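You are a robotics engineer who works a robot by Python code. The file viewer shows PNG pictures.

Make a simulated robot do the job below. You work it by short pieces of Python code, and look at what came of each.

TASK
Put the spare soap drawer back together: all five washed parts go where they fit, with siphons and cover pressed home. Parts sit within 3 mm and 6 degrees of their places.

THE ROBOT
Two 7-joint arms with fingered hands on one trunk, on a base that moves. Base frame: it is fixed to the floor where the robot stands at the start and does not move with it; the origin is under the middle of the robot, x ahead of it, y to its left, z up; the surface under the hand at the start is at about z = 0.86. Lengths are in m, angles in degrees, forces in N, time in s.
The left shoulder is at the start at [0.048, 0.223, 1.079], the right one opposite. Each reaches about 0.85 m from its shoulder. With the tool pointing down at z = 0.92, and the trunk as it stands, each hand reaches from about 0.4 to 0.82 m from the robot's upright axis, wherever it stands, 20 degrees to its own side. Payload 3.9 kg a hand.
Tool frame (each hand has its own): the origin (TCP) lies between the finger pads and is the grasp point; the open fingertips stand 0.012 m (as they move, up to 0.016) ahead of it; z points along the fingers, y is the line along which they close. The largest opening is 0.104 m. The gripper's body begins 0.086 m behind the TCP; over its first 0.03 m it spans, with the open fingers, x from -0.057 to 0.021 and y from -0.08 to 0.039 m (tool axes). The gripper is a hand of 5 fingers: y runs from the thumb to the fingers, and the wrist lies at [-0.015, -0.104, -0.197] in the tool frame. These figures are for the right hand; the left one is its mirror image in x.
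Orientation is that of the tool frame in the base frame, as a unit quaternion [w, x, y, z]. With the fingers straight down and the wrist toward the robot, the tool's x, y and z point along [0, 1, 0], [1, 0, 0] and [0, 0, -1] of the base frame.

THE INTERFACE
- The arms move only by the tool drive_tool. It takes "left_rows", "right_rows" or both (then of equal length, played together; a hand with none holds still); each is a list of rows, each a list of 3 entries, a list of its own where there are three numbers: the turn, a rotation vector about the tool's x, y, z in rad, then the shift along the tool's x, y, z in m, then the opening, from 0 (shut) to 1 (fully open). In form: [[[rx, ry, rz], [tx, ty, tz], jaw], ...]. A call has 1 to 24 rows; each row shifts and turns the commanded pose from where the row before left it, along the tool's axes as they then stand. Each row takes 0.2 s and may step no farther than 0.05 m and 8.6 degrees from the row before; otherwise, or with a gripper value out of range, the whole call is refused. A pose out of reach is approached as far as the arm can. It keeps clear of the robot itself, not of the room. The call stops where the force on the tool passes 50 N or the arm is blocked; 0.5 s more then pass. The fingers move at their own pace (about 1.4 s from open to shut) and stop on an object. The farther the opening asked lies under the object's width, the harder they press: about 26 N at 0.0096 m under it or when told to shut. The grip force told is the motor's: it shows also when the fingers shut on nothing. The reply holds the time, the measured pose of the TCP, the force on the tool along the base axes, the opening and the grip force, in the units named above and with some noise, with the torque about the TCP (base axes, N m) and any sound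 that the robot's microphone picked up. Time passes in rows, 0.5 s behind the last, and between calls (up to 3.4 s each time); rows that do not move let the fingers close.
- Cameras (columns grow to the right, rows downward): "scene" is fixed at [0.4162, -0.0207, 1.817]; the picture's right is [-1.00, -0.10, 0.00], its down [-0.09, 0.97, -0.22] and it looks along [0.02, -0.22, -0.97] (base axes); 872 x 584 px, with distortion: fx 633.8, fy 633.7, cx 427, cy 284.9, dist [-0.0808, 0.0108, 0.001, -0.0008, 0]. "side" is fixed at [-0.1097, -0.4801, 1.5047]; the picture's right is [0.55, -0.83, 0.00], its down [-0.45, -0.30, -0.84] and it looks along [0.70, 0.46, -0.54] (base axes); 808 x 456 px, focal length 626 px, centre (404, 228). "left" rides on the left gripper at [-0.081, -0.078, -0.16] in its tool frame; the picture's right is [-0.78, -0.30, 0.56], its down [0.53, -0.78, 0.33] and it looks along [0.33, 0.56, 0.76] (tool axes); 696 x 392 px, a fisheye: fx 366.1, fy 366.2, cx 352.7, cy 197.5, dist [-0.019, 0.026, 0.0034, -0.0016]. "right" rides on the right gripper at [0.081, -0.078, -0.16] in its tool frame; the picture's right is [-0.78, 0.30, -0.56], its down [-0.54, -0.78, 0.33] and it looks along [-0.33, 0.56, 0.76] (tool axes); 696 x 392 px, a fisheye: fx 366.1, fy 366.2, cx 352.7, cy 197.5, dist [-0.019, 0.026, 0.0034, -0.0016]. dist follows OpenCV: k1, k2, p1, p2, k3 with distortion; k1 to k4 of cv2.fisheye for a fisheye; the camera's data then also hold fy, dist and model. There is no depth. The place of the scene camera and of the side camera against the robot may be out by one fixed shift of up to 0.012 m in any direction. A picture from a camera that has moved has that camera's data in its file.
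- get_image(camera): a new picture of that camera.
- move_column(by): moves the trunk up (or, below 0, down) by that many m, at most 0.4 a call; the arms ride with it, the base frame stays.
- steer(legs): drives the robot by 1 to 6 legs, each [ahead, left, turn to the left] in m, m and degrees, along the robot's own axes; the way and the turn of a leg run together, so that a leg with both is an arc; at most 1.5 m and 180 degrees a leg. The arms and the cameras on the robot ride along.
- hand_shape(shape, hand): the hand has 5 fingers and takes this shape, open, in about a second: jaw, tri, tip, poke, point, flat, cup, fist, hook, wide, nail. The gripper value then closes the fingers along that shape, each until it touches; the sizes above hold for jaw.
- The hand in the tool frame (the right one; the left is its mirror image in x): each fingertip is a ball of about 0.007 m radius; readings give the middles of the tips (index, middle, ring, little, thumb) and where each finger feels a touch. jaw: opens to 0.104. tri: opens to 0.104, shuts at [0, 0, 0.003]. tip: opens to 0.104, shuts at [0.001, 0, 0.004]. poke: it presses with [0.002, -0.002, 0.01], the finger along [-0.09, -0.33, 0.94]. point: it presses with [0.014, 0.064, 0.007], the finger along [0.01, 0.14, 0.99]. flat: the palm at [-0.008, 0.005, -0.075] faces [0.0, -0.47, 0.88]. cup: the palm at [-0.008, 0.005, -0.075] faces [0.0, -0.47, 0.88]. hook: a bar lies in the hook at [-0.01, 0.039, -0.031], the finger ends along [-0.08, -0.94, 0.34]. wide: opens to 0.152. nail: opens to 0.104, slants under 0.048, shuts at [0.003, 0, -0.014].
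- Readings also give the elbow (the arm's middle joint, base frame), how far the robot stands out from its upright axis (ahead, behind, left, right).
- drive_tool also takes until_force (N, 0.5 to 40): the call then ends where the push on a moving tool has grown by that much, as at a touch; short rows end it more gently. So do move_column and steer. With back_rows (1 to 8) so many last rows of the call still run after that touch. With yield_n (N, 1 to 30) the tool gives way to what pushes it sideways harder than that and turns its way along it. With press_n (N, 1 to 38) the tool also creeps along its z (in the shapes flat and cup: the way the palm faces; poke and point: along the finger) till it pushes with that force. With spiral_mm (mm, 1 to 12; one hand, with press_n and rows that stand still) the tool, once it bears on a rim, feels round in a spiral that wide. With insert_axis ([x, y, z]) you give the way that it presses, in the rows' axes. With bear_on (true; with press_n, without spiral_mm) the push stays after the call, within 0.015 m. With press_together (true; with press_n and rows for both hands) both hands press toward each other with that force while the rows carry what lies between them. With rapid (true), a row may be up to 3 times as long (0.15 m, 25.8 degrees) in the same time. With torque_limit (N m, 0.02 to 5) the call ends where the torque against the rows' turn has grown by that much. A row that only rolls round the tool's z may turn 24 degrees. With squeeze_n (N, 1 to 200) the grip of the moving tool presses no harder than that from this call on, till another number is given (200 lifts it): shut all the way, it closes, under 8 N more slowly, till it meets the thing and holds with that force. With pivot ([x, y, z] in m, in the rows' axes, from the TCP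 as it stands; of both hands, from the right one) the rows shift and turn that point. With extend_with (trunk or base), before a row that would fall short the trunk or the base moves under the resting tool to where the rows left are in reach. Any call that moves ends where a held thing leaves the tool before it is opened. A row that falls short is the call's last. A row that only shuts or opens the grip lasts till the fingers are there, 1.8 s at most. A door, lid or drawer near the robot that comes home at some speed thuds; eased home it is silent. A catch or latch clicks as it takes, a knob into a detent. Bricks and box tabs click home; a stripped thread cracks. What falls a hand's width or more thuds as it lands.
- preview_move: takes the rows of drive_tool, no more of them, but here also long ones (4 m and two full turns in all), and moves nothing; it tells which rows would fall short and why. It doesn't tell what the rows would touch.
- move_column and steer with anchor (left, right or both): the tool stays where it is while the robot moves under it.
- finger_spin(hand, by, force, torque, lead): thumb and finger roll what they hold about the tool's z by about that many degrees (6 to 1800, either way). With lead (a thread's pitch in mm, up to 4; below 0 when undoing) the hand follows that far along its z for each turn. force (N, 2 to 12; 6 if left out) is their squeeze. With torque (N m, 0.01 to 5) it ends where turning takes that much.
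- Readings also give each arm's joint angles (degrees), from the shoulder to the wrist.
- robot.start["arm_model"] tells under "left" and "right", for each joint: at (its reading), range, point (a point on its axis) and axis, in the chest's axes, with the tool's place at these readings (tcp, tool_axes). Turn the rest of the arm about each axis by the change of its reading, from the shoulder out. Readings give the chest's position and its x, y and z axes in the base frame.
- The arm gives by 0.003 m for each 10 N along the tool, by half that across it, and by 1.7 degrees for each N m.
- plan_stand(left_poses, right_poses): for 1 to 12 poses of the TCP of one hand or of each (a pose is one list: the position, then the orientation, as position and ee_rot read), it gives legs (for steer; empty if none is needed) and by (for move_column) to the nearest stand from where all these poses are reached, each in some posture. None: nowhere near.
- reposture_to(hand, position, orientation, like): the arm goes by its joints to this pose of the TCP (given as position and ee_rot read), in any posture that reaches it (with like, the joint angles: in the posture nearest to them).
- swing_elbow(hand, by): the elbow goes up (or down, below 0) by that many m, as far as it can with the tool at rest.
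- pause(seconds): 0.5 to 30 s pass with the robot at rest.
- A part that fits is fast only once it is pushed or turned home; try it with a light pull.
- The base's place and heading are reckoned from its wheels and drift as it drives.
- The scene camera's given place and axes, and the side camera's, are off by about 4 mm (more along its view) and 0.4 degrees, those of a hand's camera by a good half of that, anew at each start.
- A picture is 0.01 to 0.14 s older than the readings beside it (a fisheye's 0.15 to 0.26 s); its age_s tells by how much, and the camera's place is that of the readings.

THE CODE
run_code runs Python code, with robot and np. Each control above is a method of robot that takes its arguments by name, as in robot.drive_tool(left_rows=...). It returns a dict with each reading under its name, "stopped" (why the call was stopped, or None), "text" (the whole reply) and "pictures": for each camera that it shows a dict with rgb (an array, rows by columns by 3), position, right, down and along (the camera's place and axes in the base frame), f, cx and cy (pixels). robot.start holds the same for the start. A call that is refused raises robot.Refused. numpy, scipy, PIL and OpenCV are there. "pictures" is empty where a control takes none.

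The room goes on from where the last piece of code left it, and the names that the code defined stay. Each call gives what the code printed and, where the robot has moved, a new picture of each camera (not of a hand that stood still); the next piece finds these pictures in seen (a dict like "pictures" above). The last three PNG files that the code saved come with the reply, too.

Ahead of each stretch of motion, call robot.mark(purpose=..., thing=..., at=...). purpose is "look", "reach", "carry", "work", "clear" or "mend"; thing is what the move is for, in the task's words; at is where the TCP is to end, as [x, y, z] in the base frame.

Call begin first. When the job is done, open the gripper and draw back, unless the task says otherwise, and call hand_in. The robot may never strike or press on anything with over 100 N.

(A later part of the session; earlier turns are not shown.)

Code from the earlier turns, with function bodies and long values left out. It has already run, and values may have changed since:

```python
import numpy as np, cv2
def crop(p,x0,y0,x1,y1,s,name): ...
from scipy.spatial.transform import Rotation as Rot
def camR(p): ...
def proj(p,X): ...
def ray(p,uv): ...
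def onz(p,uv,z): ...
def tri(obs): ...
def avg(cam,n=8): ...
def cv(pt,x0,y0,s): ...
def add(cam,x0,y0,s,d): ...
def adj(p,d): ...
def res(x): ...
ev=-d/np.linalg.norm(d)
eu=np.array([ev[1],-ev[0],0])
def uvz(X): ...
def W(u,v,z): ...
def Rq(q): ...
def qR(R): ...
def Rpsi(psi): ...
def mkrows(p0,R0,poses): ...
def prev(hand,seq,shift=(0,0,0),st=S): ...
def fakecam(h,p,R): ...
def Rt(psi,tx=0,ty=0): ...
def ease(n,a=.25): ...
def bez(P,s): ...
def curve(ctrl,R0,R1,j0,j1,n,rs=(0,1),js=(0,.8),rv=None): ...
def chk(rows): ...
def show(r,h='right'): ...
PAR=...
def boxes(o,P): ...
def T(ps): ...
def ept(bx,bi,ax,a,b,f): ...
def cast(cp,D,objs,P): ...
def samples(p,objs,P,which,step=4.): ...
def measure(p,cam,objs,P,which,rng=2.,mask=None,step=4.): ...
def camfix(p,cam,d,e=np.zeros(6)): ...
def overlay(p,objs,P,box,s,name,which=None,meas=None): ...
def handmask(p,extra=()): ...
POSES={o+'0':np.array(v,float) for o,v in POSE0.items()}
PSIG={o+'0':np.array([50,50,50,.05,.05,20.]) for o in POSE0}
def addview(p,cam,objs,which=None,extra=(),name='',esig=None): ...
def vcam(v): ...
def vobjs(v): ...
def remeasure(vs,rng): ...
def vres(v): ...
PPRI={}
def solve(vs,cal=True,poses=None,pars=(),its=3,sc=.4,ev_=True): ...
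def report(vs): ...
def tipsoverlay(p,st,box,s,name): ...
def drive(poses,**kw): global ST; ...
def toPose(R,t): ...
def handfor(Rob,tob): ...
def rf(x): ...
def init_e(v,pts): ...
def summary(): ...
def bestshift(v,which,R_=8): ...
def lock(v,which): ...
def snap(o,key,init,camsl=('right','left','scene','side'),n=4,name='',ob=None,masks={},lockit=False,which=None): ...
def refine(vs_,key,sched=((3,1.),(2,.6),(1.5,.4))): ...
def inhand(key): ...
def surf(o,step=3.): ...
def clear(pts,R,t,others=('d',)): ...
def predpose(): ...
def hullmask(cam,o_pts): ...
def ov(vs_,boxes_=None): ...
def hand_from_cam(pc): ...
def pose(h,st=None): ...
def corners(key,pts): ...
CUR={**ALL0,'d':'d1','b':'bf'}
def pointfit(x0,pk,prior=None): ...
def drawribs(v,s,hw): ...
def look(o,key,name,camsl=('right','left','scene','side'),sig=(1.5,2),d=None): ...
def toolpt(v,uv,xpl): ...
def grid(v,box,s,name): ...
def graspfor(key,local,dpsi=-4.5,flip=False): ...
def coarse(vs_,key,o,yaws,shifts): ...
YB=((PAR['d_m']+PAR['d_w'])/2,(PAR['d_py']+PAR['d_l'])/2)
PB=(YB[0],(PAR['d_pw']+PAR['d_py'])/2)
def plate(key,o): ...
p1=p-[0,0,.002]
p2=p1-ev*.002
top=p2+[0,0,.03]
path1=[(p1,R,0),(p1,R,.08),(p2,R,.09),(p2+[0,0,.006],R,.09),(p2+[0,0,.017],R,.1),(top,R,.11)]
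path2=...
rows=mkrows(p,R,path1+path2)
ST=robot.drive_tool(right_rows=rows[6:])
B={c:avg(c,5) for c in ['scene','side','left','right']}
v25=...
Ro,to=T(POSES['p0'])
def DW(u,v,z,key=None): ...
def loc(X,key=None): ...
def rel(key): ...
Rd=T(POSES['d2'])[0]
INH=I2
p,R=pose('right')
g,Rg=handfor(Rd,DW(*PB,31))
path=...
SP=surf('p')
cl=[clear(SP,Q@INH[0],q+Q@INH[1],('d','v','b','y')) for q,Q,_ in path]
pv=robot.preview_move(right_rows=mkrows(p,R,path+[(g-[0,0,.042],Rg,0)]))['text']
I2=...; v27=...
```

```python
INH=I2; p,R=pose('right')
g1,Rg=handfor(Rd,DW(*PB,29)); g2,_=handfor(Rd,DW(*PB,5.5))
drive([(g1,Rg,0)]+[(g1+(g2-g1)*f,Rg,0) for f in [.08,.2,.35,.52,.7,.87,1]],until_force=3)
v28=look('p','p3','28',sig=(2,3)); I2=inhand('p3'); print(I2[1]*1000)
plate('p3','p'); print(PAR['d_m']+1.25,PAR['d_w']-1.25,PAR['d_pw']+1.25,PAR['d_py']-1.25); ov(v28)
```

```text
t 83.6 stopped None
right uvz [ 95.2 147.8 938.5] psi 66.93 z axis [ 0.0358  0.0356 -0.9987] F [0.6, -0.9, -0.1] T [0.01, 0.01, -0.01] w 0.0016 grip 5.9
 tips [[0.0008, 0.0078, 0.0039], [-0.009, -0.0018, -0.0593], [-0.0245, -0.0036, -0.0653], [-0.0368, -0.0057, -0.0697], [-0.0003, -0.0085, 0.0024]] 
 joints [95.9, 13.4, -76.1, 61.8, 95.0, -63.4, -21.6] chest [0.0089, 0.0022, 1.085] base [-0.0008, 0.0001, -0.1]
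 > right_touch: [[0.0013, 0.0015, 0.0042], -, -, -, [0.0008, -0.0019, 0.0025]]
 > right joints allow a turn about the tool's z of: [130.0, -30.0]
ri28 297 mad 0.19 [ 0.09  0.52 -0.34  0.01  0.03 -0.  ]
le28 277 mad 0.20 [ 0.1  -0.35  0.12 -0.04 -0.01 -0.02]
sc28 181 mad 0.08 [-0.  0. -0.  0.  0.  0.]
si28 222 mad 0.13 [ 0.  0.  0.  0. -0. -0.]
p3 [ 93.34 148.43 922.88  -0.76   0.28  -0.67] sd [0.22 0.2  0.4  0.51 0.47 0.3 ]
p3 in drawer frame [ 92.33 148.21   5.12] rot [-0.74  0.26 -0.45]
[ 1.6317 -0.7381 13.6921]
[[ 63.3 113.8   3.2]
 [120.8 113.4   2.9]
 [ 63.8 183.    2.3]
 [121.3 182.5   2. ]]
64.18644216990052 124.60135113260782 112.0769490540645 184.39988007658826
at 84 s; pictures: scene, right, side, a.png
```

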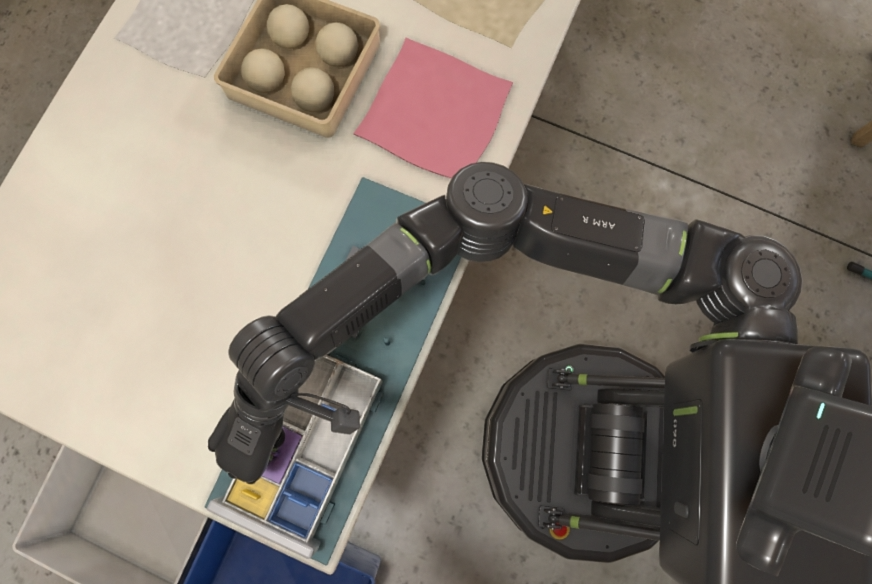

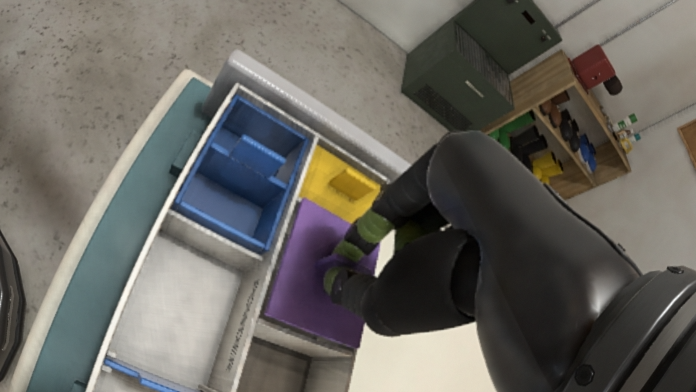

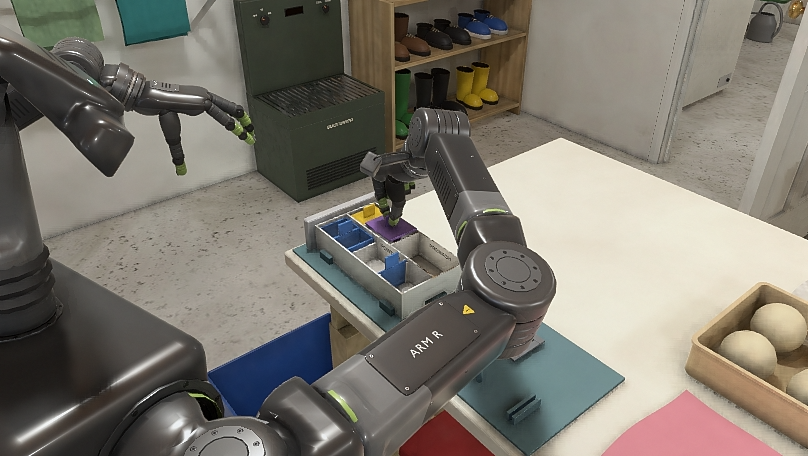

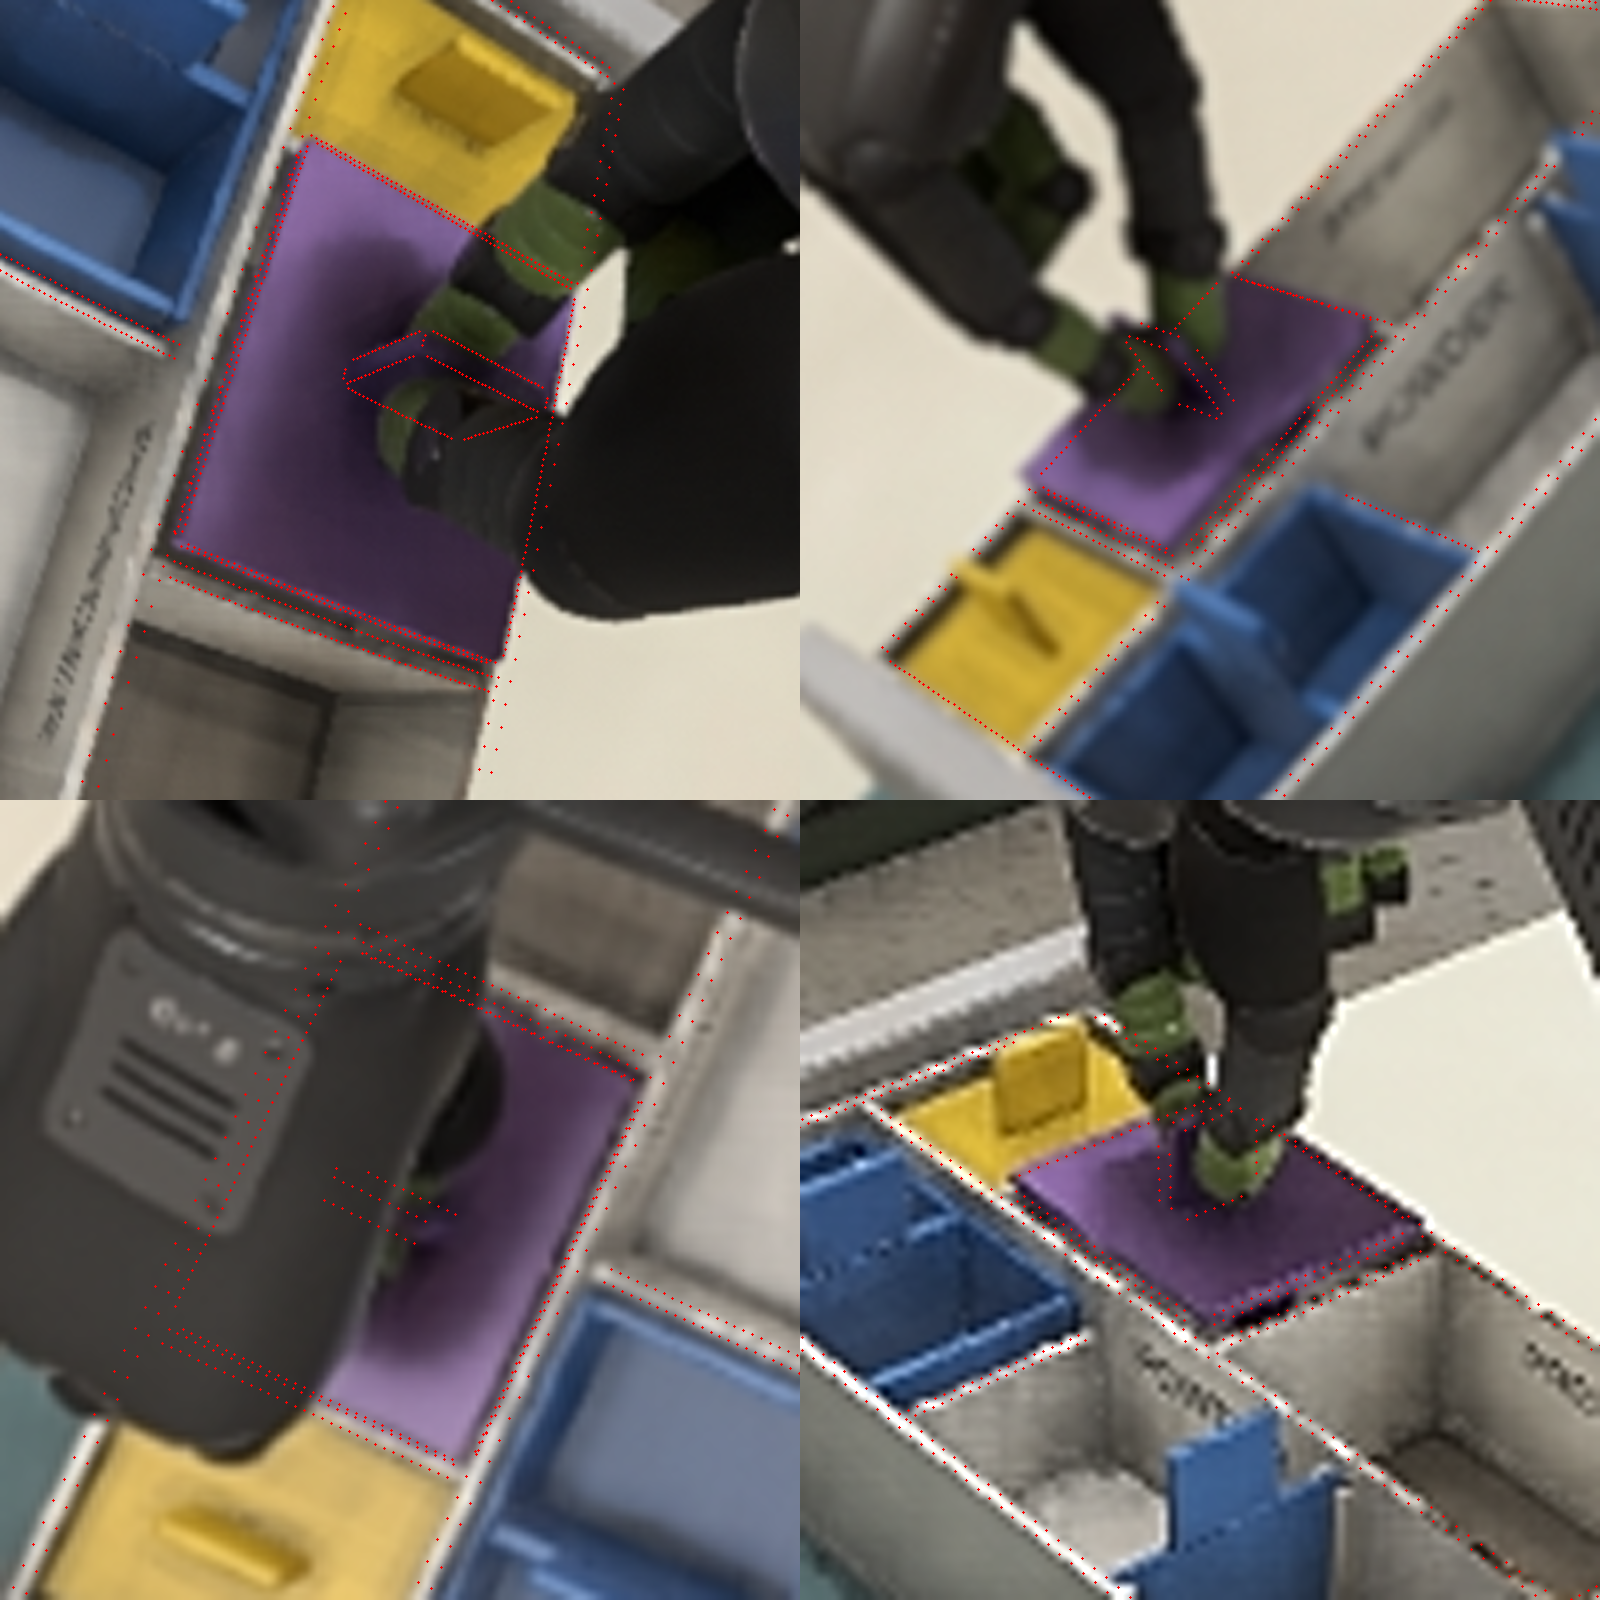

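```python
for v in v28[:1]: v['e'][:]=0
lock(v28[0],['d'])
POSES['p3']=toPose(Rd,DW(*PB,7)); coarse(v28,'p3','p',3,2.5); PSIG['p3']=np.array([2,2,2,3,3,3.])
refine(v28,'p3',((2.,.6),(1.5,.5),(1.5,.4))); rel('p3'); I2=inhand('p3'); print(I2[1]*1000); plate('p3','p'); ov(v28)
```

```text
ri28 shift -4 1
coarse [-2.5  0.5 -1.   2.6 -7.8  0.6]
ri28 385 mad 0.26 [ 0.96 -0.02  2.07  0.09 -0.12 -0.06]
le28 272 mad 0.19 [ 0.09 -0.34  0.13 -0.04 -0.01 -0.02]
sc28 188 mad 0.08 [-0.  0. -0.  0.  0.  0.]
si28 215 mad 0.13 [ 0.  0.  0.  0. -0. -0.]
p3 [ 93.01 148.9  923.92   1.15  -8.76  -0.01] sd [0.21 0.22 0.4  0.64 0.59 0.31]
p3 in drawer frame [ 92.   148.68   6.16] rot [ 1.18 -8.77  0.21]
[ 1.9889 -0.2589 12.666 ]
[[ 64.1 114.1  -1.4]
 [121.  114.2   7.4]
 [ 63.8 183.3  -0. ]
 [120.6 183.4   8.8]]
at 84 s; pictures: a.png
```

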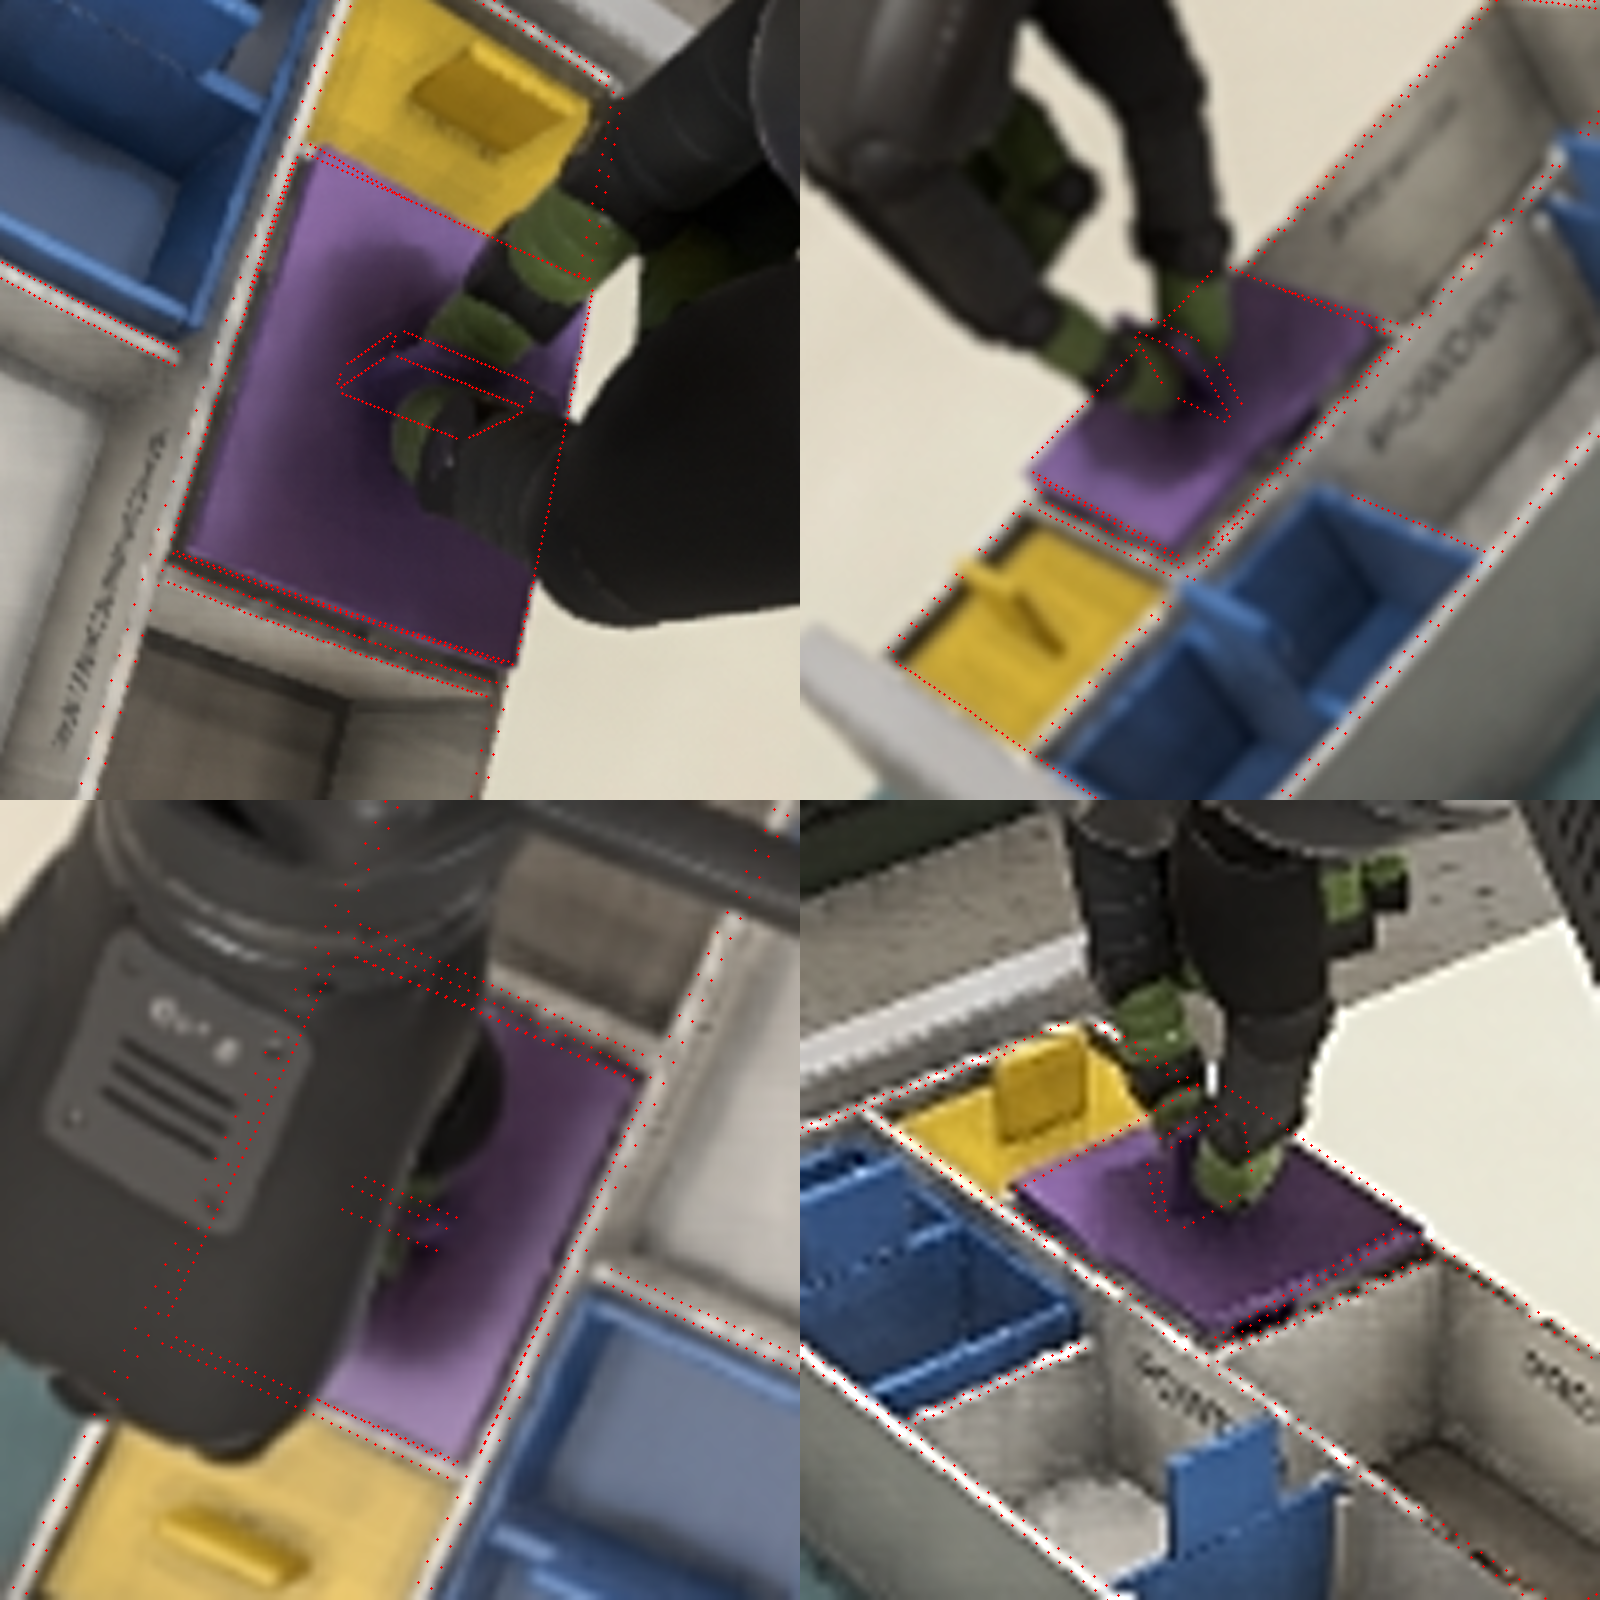

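```python
def carry_pred(vprev,kprev,vnow):
    c0,c1=vcam(vprev),vcam(vnow); Ro,to=T(POSES[kprev]); M=camR(c1).T@camR(c0)
    return toPose(M@Ro,c1['position']+M@(to-c0['position']))
POSES['p3']=carry_pred(v27[0],'p2',v28[0]); PPRI.pop('p3',None); print(POSES['p3']); PSIG['p3']=np.array([1,1,1,1,1,1.])
refine(v28,'p3',((1.5,.5),(1.5,.5),(1.5,.4))); rel('p3'); I2=inhand('p3'); print(I2[1]*1000); plate('p3','p'); ov(v28)
```

```text
[ 94.9679 149.2994 924.9441   0.1245   0.1996  -0.2374]
ri28 424 mad 0.28 [ 0.99 -0.03  2.15  0.08 -0.12 -0.07]
le28 280 mad 0.20 [ 0.06 -0.42  0.11 -0.05  0.   -0.04]
sc28 200 mad 0.09 [-0.  0. -0.  0.  0.  0.]
si28 219 mad 0.11 [ 0.  0.  0.  0. -0. -0.]
p3 [ 94.73 148.57 925.76   0.53   0.41  -0.25] sd [0.17 0.17 0.29 0.39 0.34 0.26]
p3 in drawer frame [ 93.72 148.35   8.  ] rot [ 0.54  0.39 -0.03]
[ 0.2099 -0.3502 10.8464]
[[ 64.9 113.8   5.4]
 [122.4 113.8   5. ]
 [ 65.  183.    6. ]
 [122.5 183.    5.6]]
at 84 s; pictures: a.png
```

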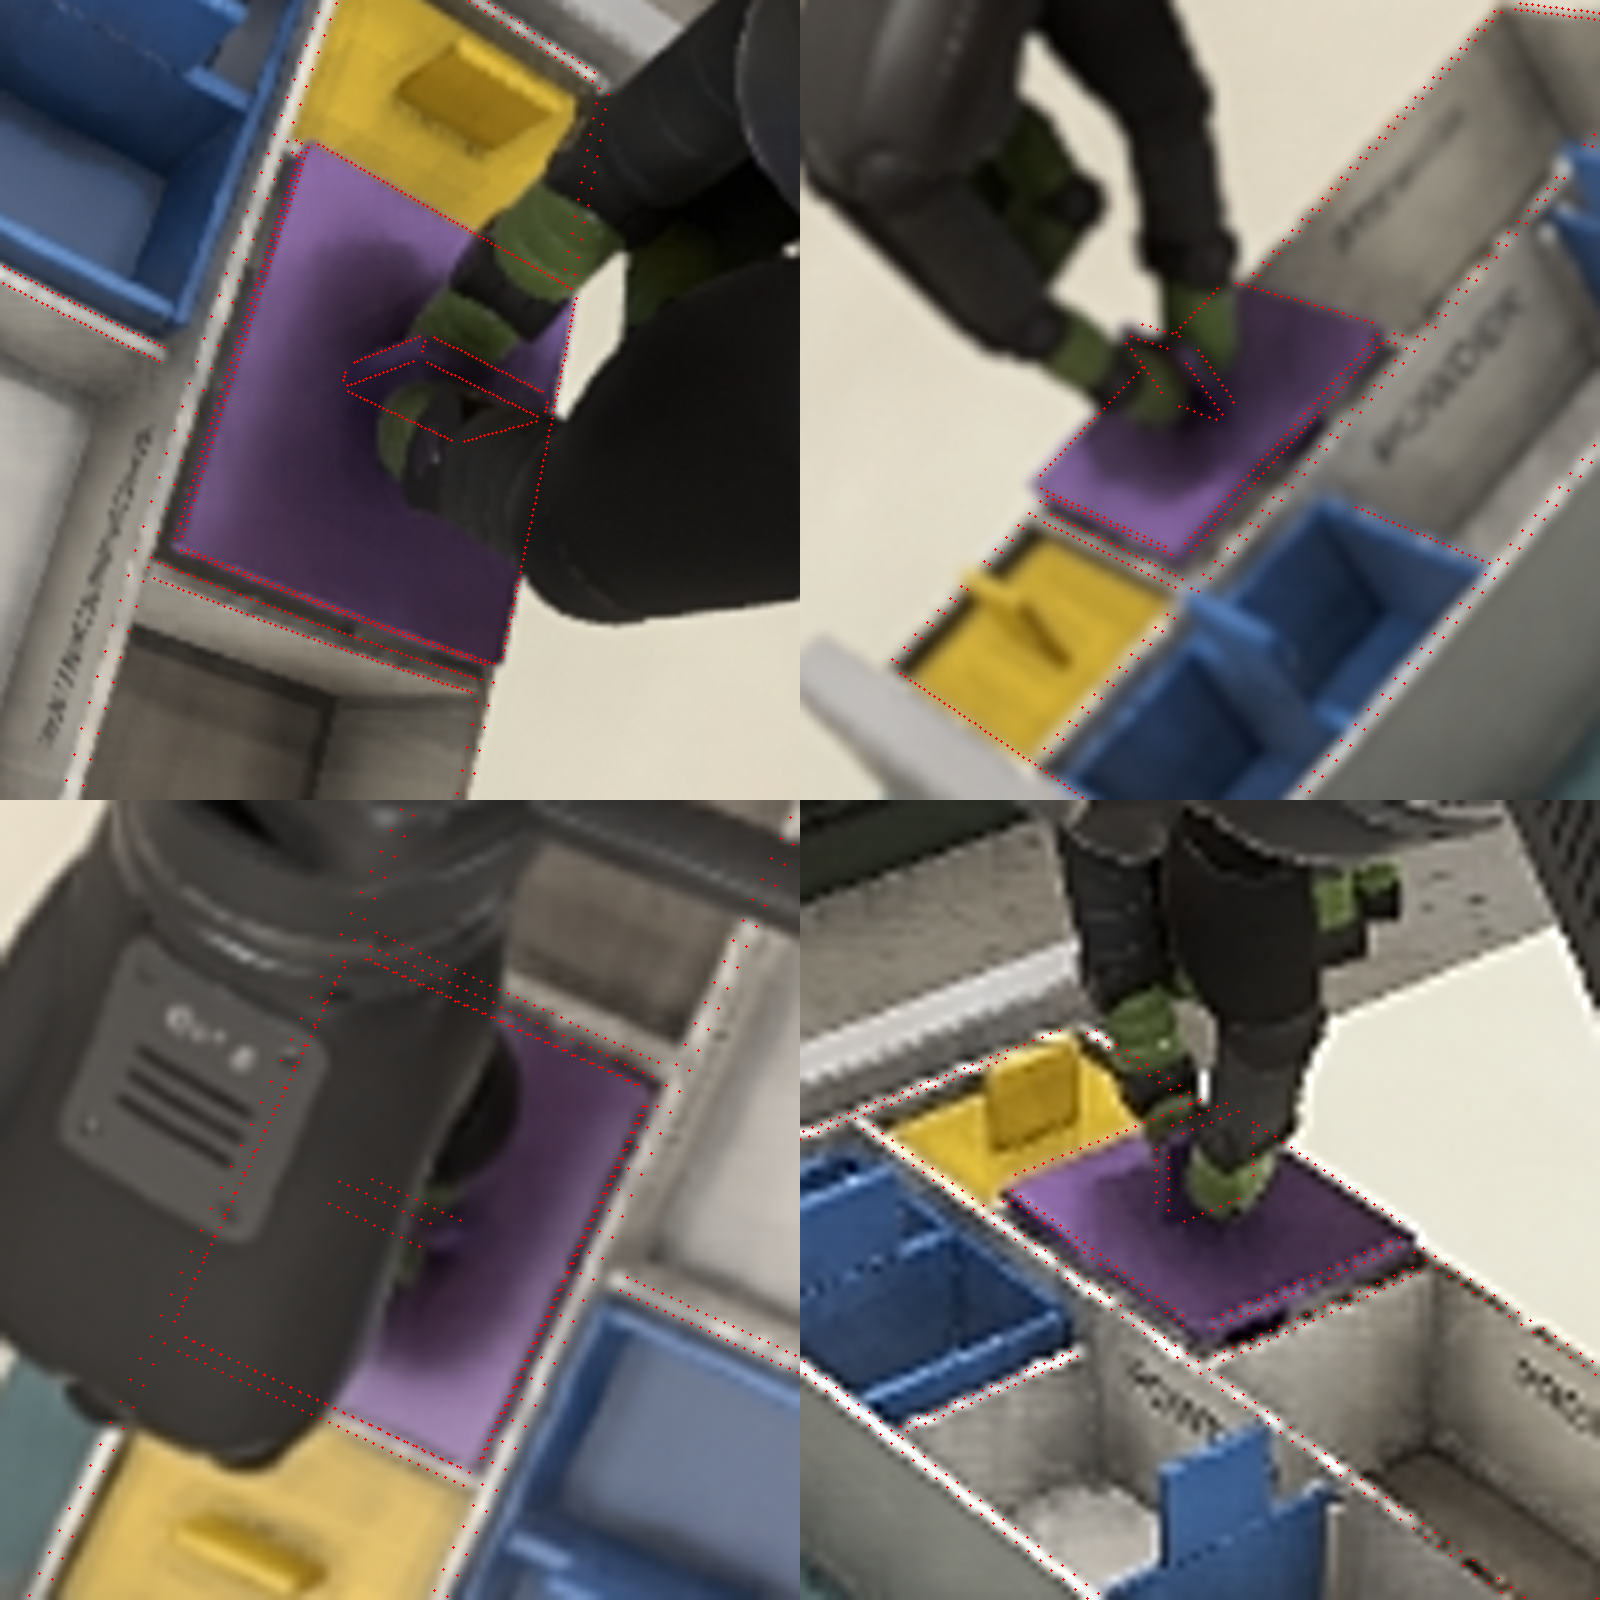

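```python
p,R=pose('right'); g1=p+eu*.0007-[0,0,.002]; g2=g1-[0,0,.021]
robot.mark(purpose='work',thing='purple siphon',at=(p-[0,0,.014]).tolist())
drive([(g1,R,0)]+[(g1+(g2-g1)*f,R,0) for f in np.linspace(.1,1,10)],until_force=8)
v29=snap('p','p4',toPose(Rd,DW(*PB,-6)),name='29'); lock(v29[0],['d']); PSIG['p4']=np.array([1.5,1.5,2,1.5,1.5,1.5])
refine(v29,'p4',((2,.6),(1.5,.5),(1.5,.4))); rel('p4'); ov(v29)
```

```text
t 86.3 stopped stopped in row 11 (right hand): the force on the tool changed by as much as was asked; the commanded pose now lies on the row's line, as far along as the tool got
right uvz [ 95.9 148.1 924.5] psi 66.95 z axis [ 0.0334  0.034  -0.9989] F [0.0, 1.4, 1.9] T [0.02, -0.01, -0.02] w 0.0016 grip 6.0
 tips [[0.0008, 0.0078, 0.0039], [-0.009, -0.0018, -0.0593], [-0.0245, -0.0036, -0.0653], [-0.0368, -0.0057, -0.0697], [0.0009, -0.0087, 0.0031]] 
 joints [95.2, 13.6, -77.8, 61.8, 95.7, -61.6, -22.3] chest [0.0086, 0.0023, 1.0848] base [-0.0008, 0.0001, -0.1]
 > right_touch: [[0.0008, 0.0029, 0.0046], -, -, -, [0.0004, -0.0021, 0.003]]
 > right joints allow a turn about the tool's z of: [140.0, -30.0]
 > heard: snap
 > stopped in row 11 (right hand): the force on the tool changed by as much as was asked; the commanded pose now lies on the row's line, as far along as the tool got
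ri29 shift -1 0
ri29 362 mad 0.21 [ 0.67  0.57 -0.1   0.01  0.   -0.04]
le29 251 mad 0.20 [ 0.05 -0.36  0.   -0.03  0.02 -0.02]
sc29 199 mad 0.08 [-0.  0. -0.  0.  0.  0.]
si29 221 mad 0.09 [ 0. -0.  0. -0. -0. -0.]
p4 [ 94.96 148.32 912.13   0.13  -0.16  -0.1 ] sd [0.4  0.38 0.8  0.74 0.85 0.69]
p4 in drawer frame [ 93.95 148.11  -5.63] rot [ 0.15 -0.18  0.12]
at 86 s; pictures: scene, right, side, a.png
```

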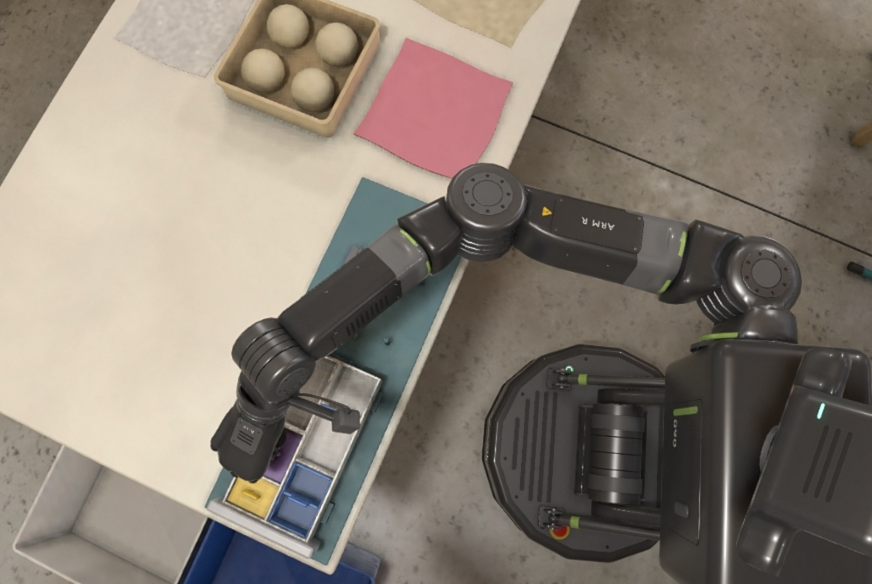

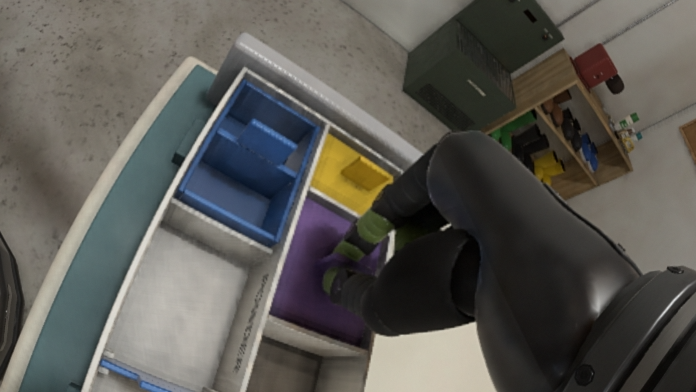

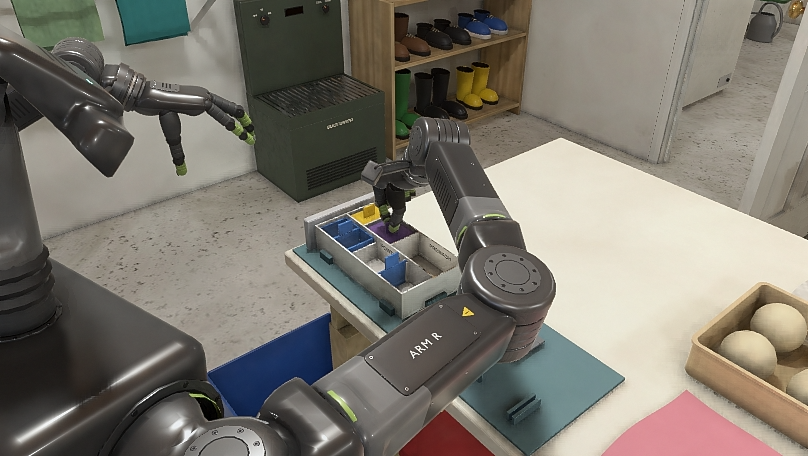

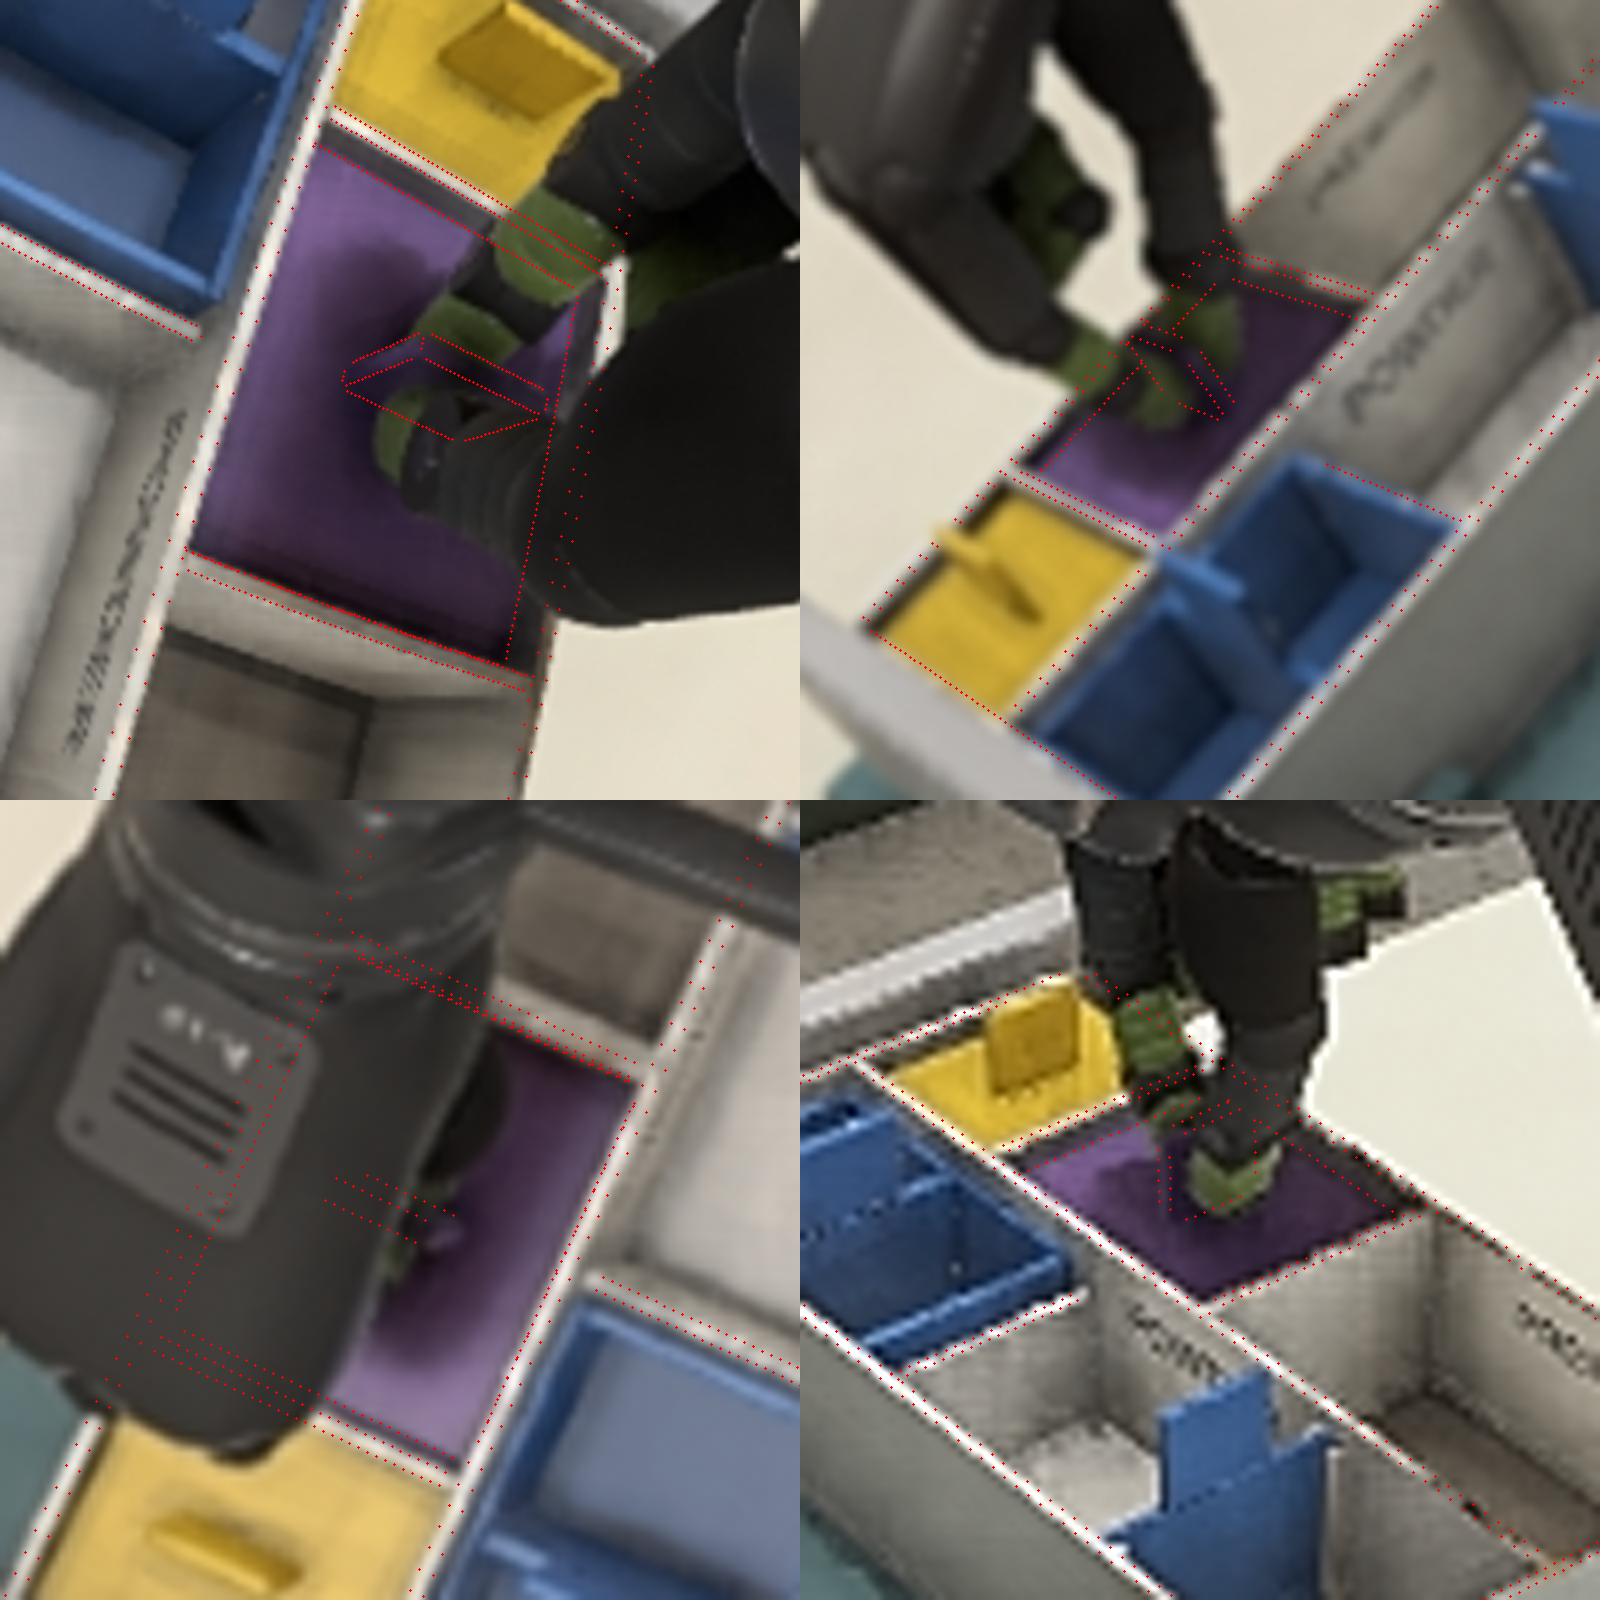

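```python
p,R=pose('right')
robot.mark(purpose='work',thing='purple siphon',at=(p+[0,0,.003]).tolist())
drive([(p+[0,0,z],R,0) for z in (.0012,.0024,.0032,.0032,.0032)])
p,R=pose('right')
g,Rg=graspfor('c0',(0,PAR['c_x'],10.5),flip=True); print(uvz(g),np.degrees(np.arctan2(Rg[1,1],Rg[0,1])))
Ro,to=T(POSES['c0']); INHc=(Rg.T@Ro,Rg.T@(to-g))
CB=(YB[0],(PAR['d_pw']+PAR['d_l'])/2); print(CB,CB[1]-PAR['c_x'],PAR['d_py'])
Rc=Rd@Rot.from_euler('z',180,degrees=True).as_matrix(); Rh=Rc@INHc[0].T; ge=DW(*CB,3)-Rh@INHc[1]; print(uvz(ge))
seq=[(p+[0,0,.05],R,.1)]
for f in np.linspace(.2,1,5): seq.append(((1-f)*(p+[0,0,.05])+f*(g+[0,0,.06]),Rpsi(67-179*f),.2))
seq+=[(g,Rg,.2),(g+[0,0,.09],Rg,0)]
for f in np.linspace(.2,1,5): seq.append(((1-f)*(g+[0,0,.09])+f*(ge+[0,0,.04]),Rpsi(-112+180*f),0))
seq+=[(ge,Rh,0)]
print(robot.preview_move(right_rows=mkrows(p,R,seq))['text'])
```

```text
t 87.4 stopped None
right uvz [ 96.1 147.8 925. ] psi 66.82 z axis [ 0.0331  0.032  -0.9989] F [-0.6, 3.0, -3.3] T [0.02, 0.0, 0.0] w 0.0033 grip 6.6
 tips [[0.0008, 0.0078, 0.0039], [-0.009, -0.0018, -0.0593], [-0.0245, -0.0036, -0.0653], [-0.0368, -0.0057, -0.0697], [0.0001, -0.0078, 0.0019]] 
 joints [95.3, 13.7, -77.7, 61.9, 95.7, -61.7, -22.2] chest [0.0112, 0.0025, 1.086] base [-0.0008, 0.0001, -0.1]
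 > left_mean force: [-0.39, 0.08, 0.41]
 > right_mean force: [-0.3, 2.97, -1.88]
 > right_touch: [[0.0011, 0.001, 0.0046], -, -, -, [0.0004, -0.0018, 0.0027]]
 > right joints allow a turn about the tool's z of: [140.0, -30.0]
[[  92.7 -119.3  890.9]] -112.26884410598217
(np.float64(94.39389665125417), np.float64(173.62575445861575)) 185.52984394878666 185.64988007658826
[[ 96.6 186.5 934.7]]
every row is in reach
right fingertips at the last pose, as now bent (base frame): [[0.638, 0.079, 0.932], [0.643, 0.067, 0.995], [0.657, 0.059, 1.001], [0.667, 0.053, 1.006], [0.633, 0.065, 0.934]]
at 87 s; pictures: scene, side
```

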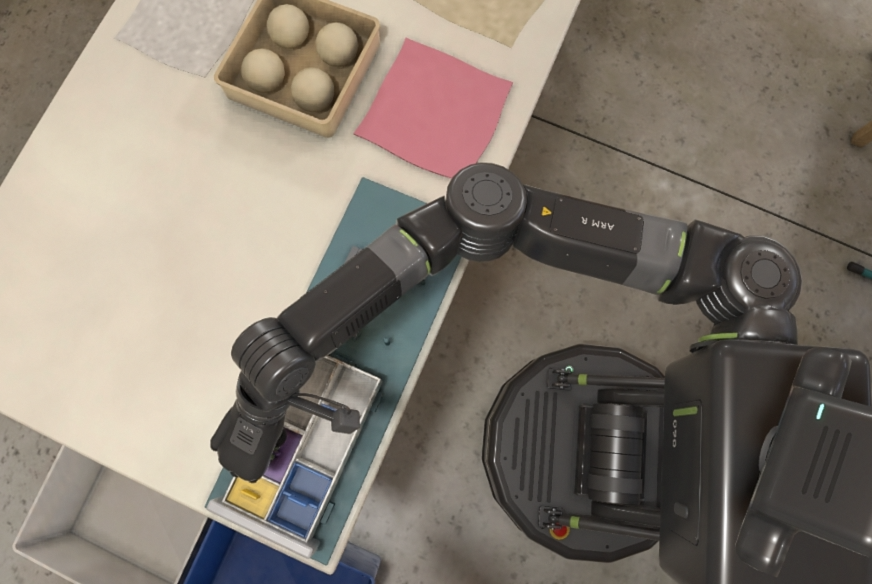

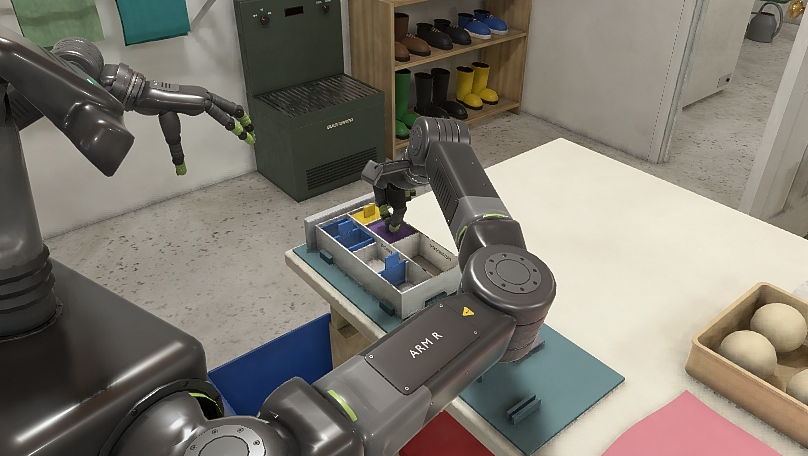

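```python
p,R=pose('right'); p1=p-[0,0,.0015]+ev*.001; top=p1+[0,0,.032]
path1=[(p1,R,0),(p1,R,.11),(p1+[0,0,.006],R,.12),(p1+[0,0,.018],R,.12),(top,R,.12)]
hov=g+[0,0,.024]
rv=Rot.from_matrix(R.T@Rg).as_rotvec()
if rv[2]<0: rv=rv*(1-2*np.pi/np.linalg.norm(rv))
print(np.degrees(rv))
_e=ease
def ease(n,a=.11): return _e(n,a)
path2=curve([top,top+[0,0,.04]-ev*.03,hov+[0,0,.09]+ev*.08,hov+[0,0,.06],hov],R,Rg,.12,.2,24,rv=rv,js=(0,.5))
ease=_e
rows=mkrows(p,R,path1+path2); print(chk(rows)); print(np.array([uvz(q[0])[0] for q in path2[::3]]))
pv=robot.preview_move(right_rows=mkrows(p,R,path1[-1:]+path2[1:]))['text']; print(pv)
if pv.startswith('every') and chk(rows)[1]<8.6:
    robot.mark(purpose='clear',thing='purple siphon',at=top.tolist()); ST=robot.drive_tool(right_rows=rows[:5]); show(ST)
    robot.mark(purpose='reach',thing='cover',at=g.tolist()); ST=robot.drive_tool(right_rows=rows[5:]); show(ST); print(uvz(pose('right')[0]),uvz(hov))
```

```text
[  1.3764  -3.6722 179.0376]
(np.float64(0.014000000000000014), np.float64(8.097639079195394))
[[  96.1  144.9  959.5]
 [  95.7  111.6  977. ]
 [  95.    70.6  985.6]
 [  94.4   28.9  988.5]
 [  93.8  -12.9  986.5]
 [  93.3  -54.   978.7]
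 [  92.9  -92.2  961.9]
 [  92.8 -117.4  929.5]]
every row is in reach
right fingertips at the last pose, as now bent (base frame): [[0.537, -0.225, 0.911], [0.531, -0.213, 0.974], [0.517, -0.205, 0.979], [0.507, -0.198, 0.984], [0.542, -0.21, 0.913]]
t 89.5 stopped None
right uvz [ 96.3 149.2 957.3] psi 66.93 z axis [ 0.0358  0.0356 -0.9987] F [-0.1, 0.2, 0.2] T [0.02, 0.03, 0.0] w 0.0142 grip 0.1
 tips [[0.0009, 0.013, 0.0045], [-0.0082, -0.0041, -0.0489], [-0.0257, -0.007, -0.0542], [-0.0357, -0.0092, -0.0625], [0.0003, -0.0134, 0.0021]] 
 joints [98.0, 12.8, -76.1, 60.4, 96.5, -64.8, -21.9] chest [0.0109, 0.0021, 1.086] base [-0.0008, 0.0001, -0.1]
 > right joints allow a turn about the tool's z of: [130.0, -30.0]
t 94.8 stopped None
right uvz [  91.8 -119.1  916.4] psi -112.26 z axis [ 0.0094 -0.0039 -0.9999] F [0.3, 0.6, 0.4] T [0.0, -0.02, 0.0] w 0.0212 grip 0.2
 tips [[0.0013, 0.0167, 0.0046], [-0.009, -0.0033, -0.0462], [-0.0257, -0.007, -0.0542], [-0.0359, -0.0081, -0.0617], [0.0004, -0.0184, 0.0029]] 
 joints [118.9, 18.8, -121.7, 74.0, 103.0, -108.0, 157.7] chest [0.0079, 0.0004, 1.0865] base [-0.0008, 0.0001, -0.1]
 > right joints allow a turn about the tool's z of: [30.0, -310.0]
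[[  93.7 -118.2  916.4]] [[  92.7 -119.3  914.9]]
at 95 s; pictures: scene, right, side
```

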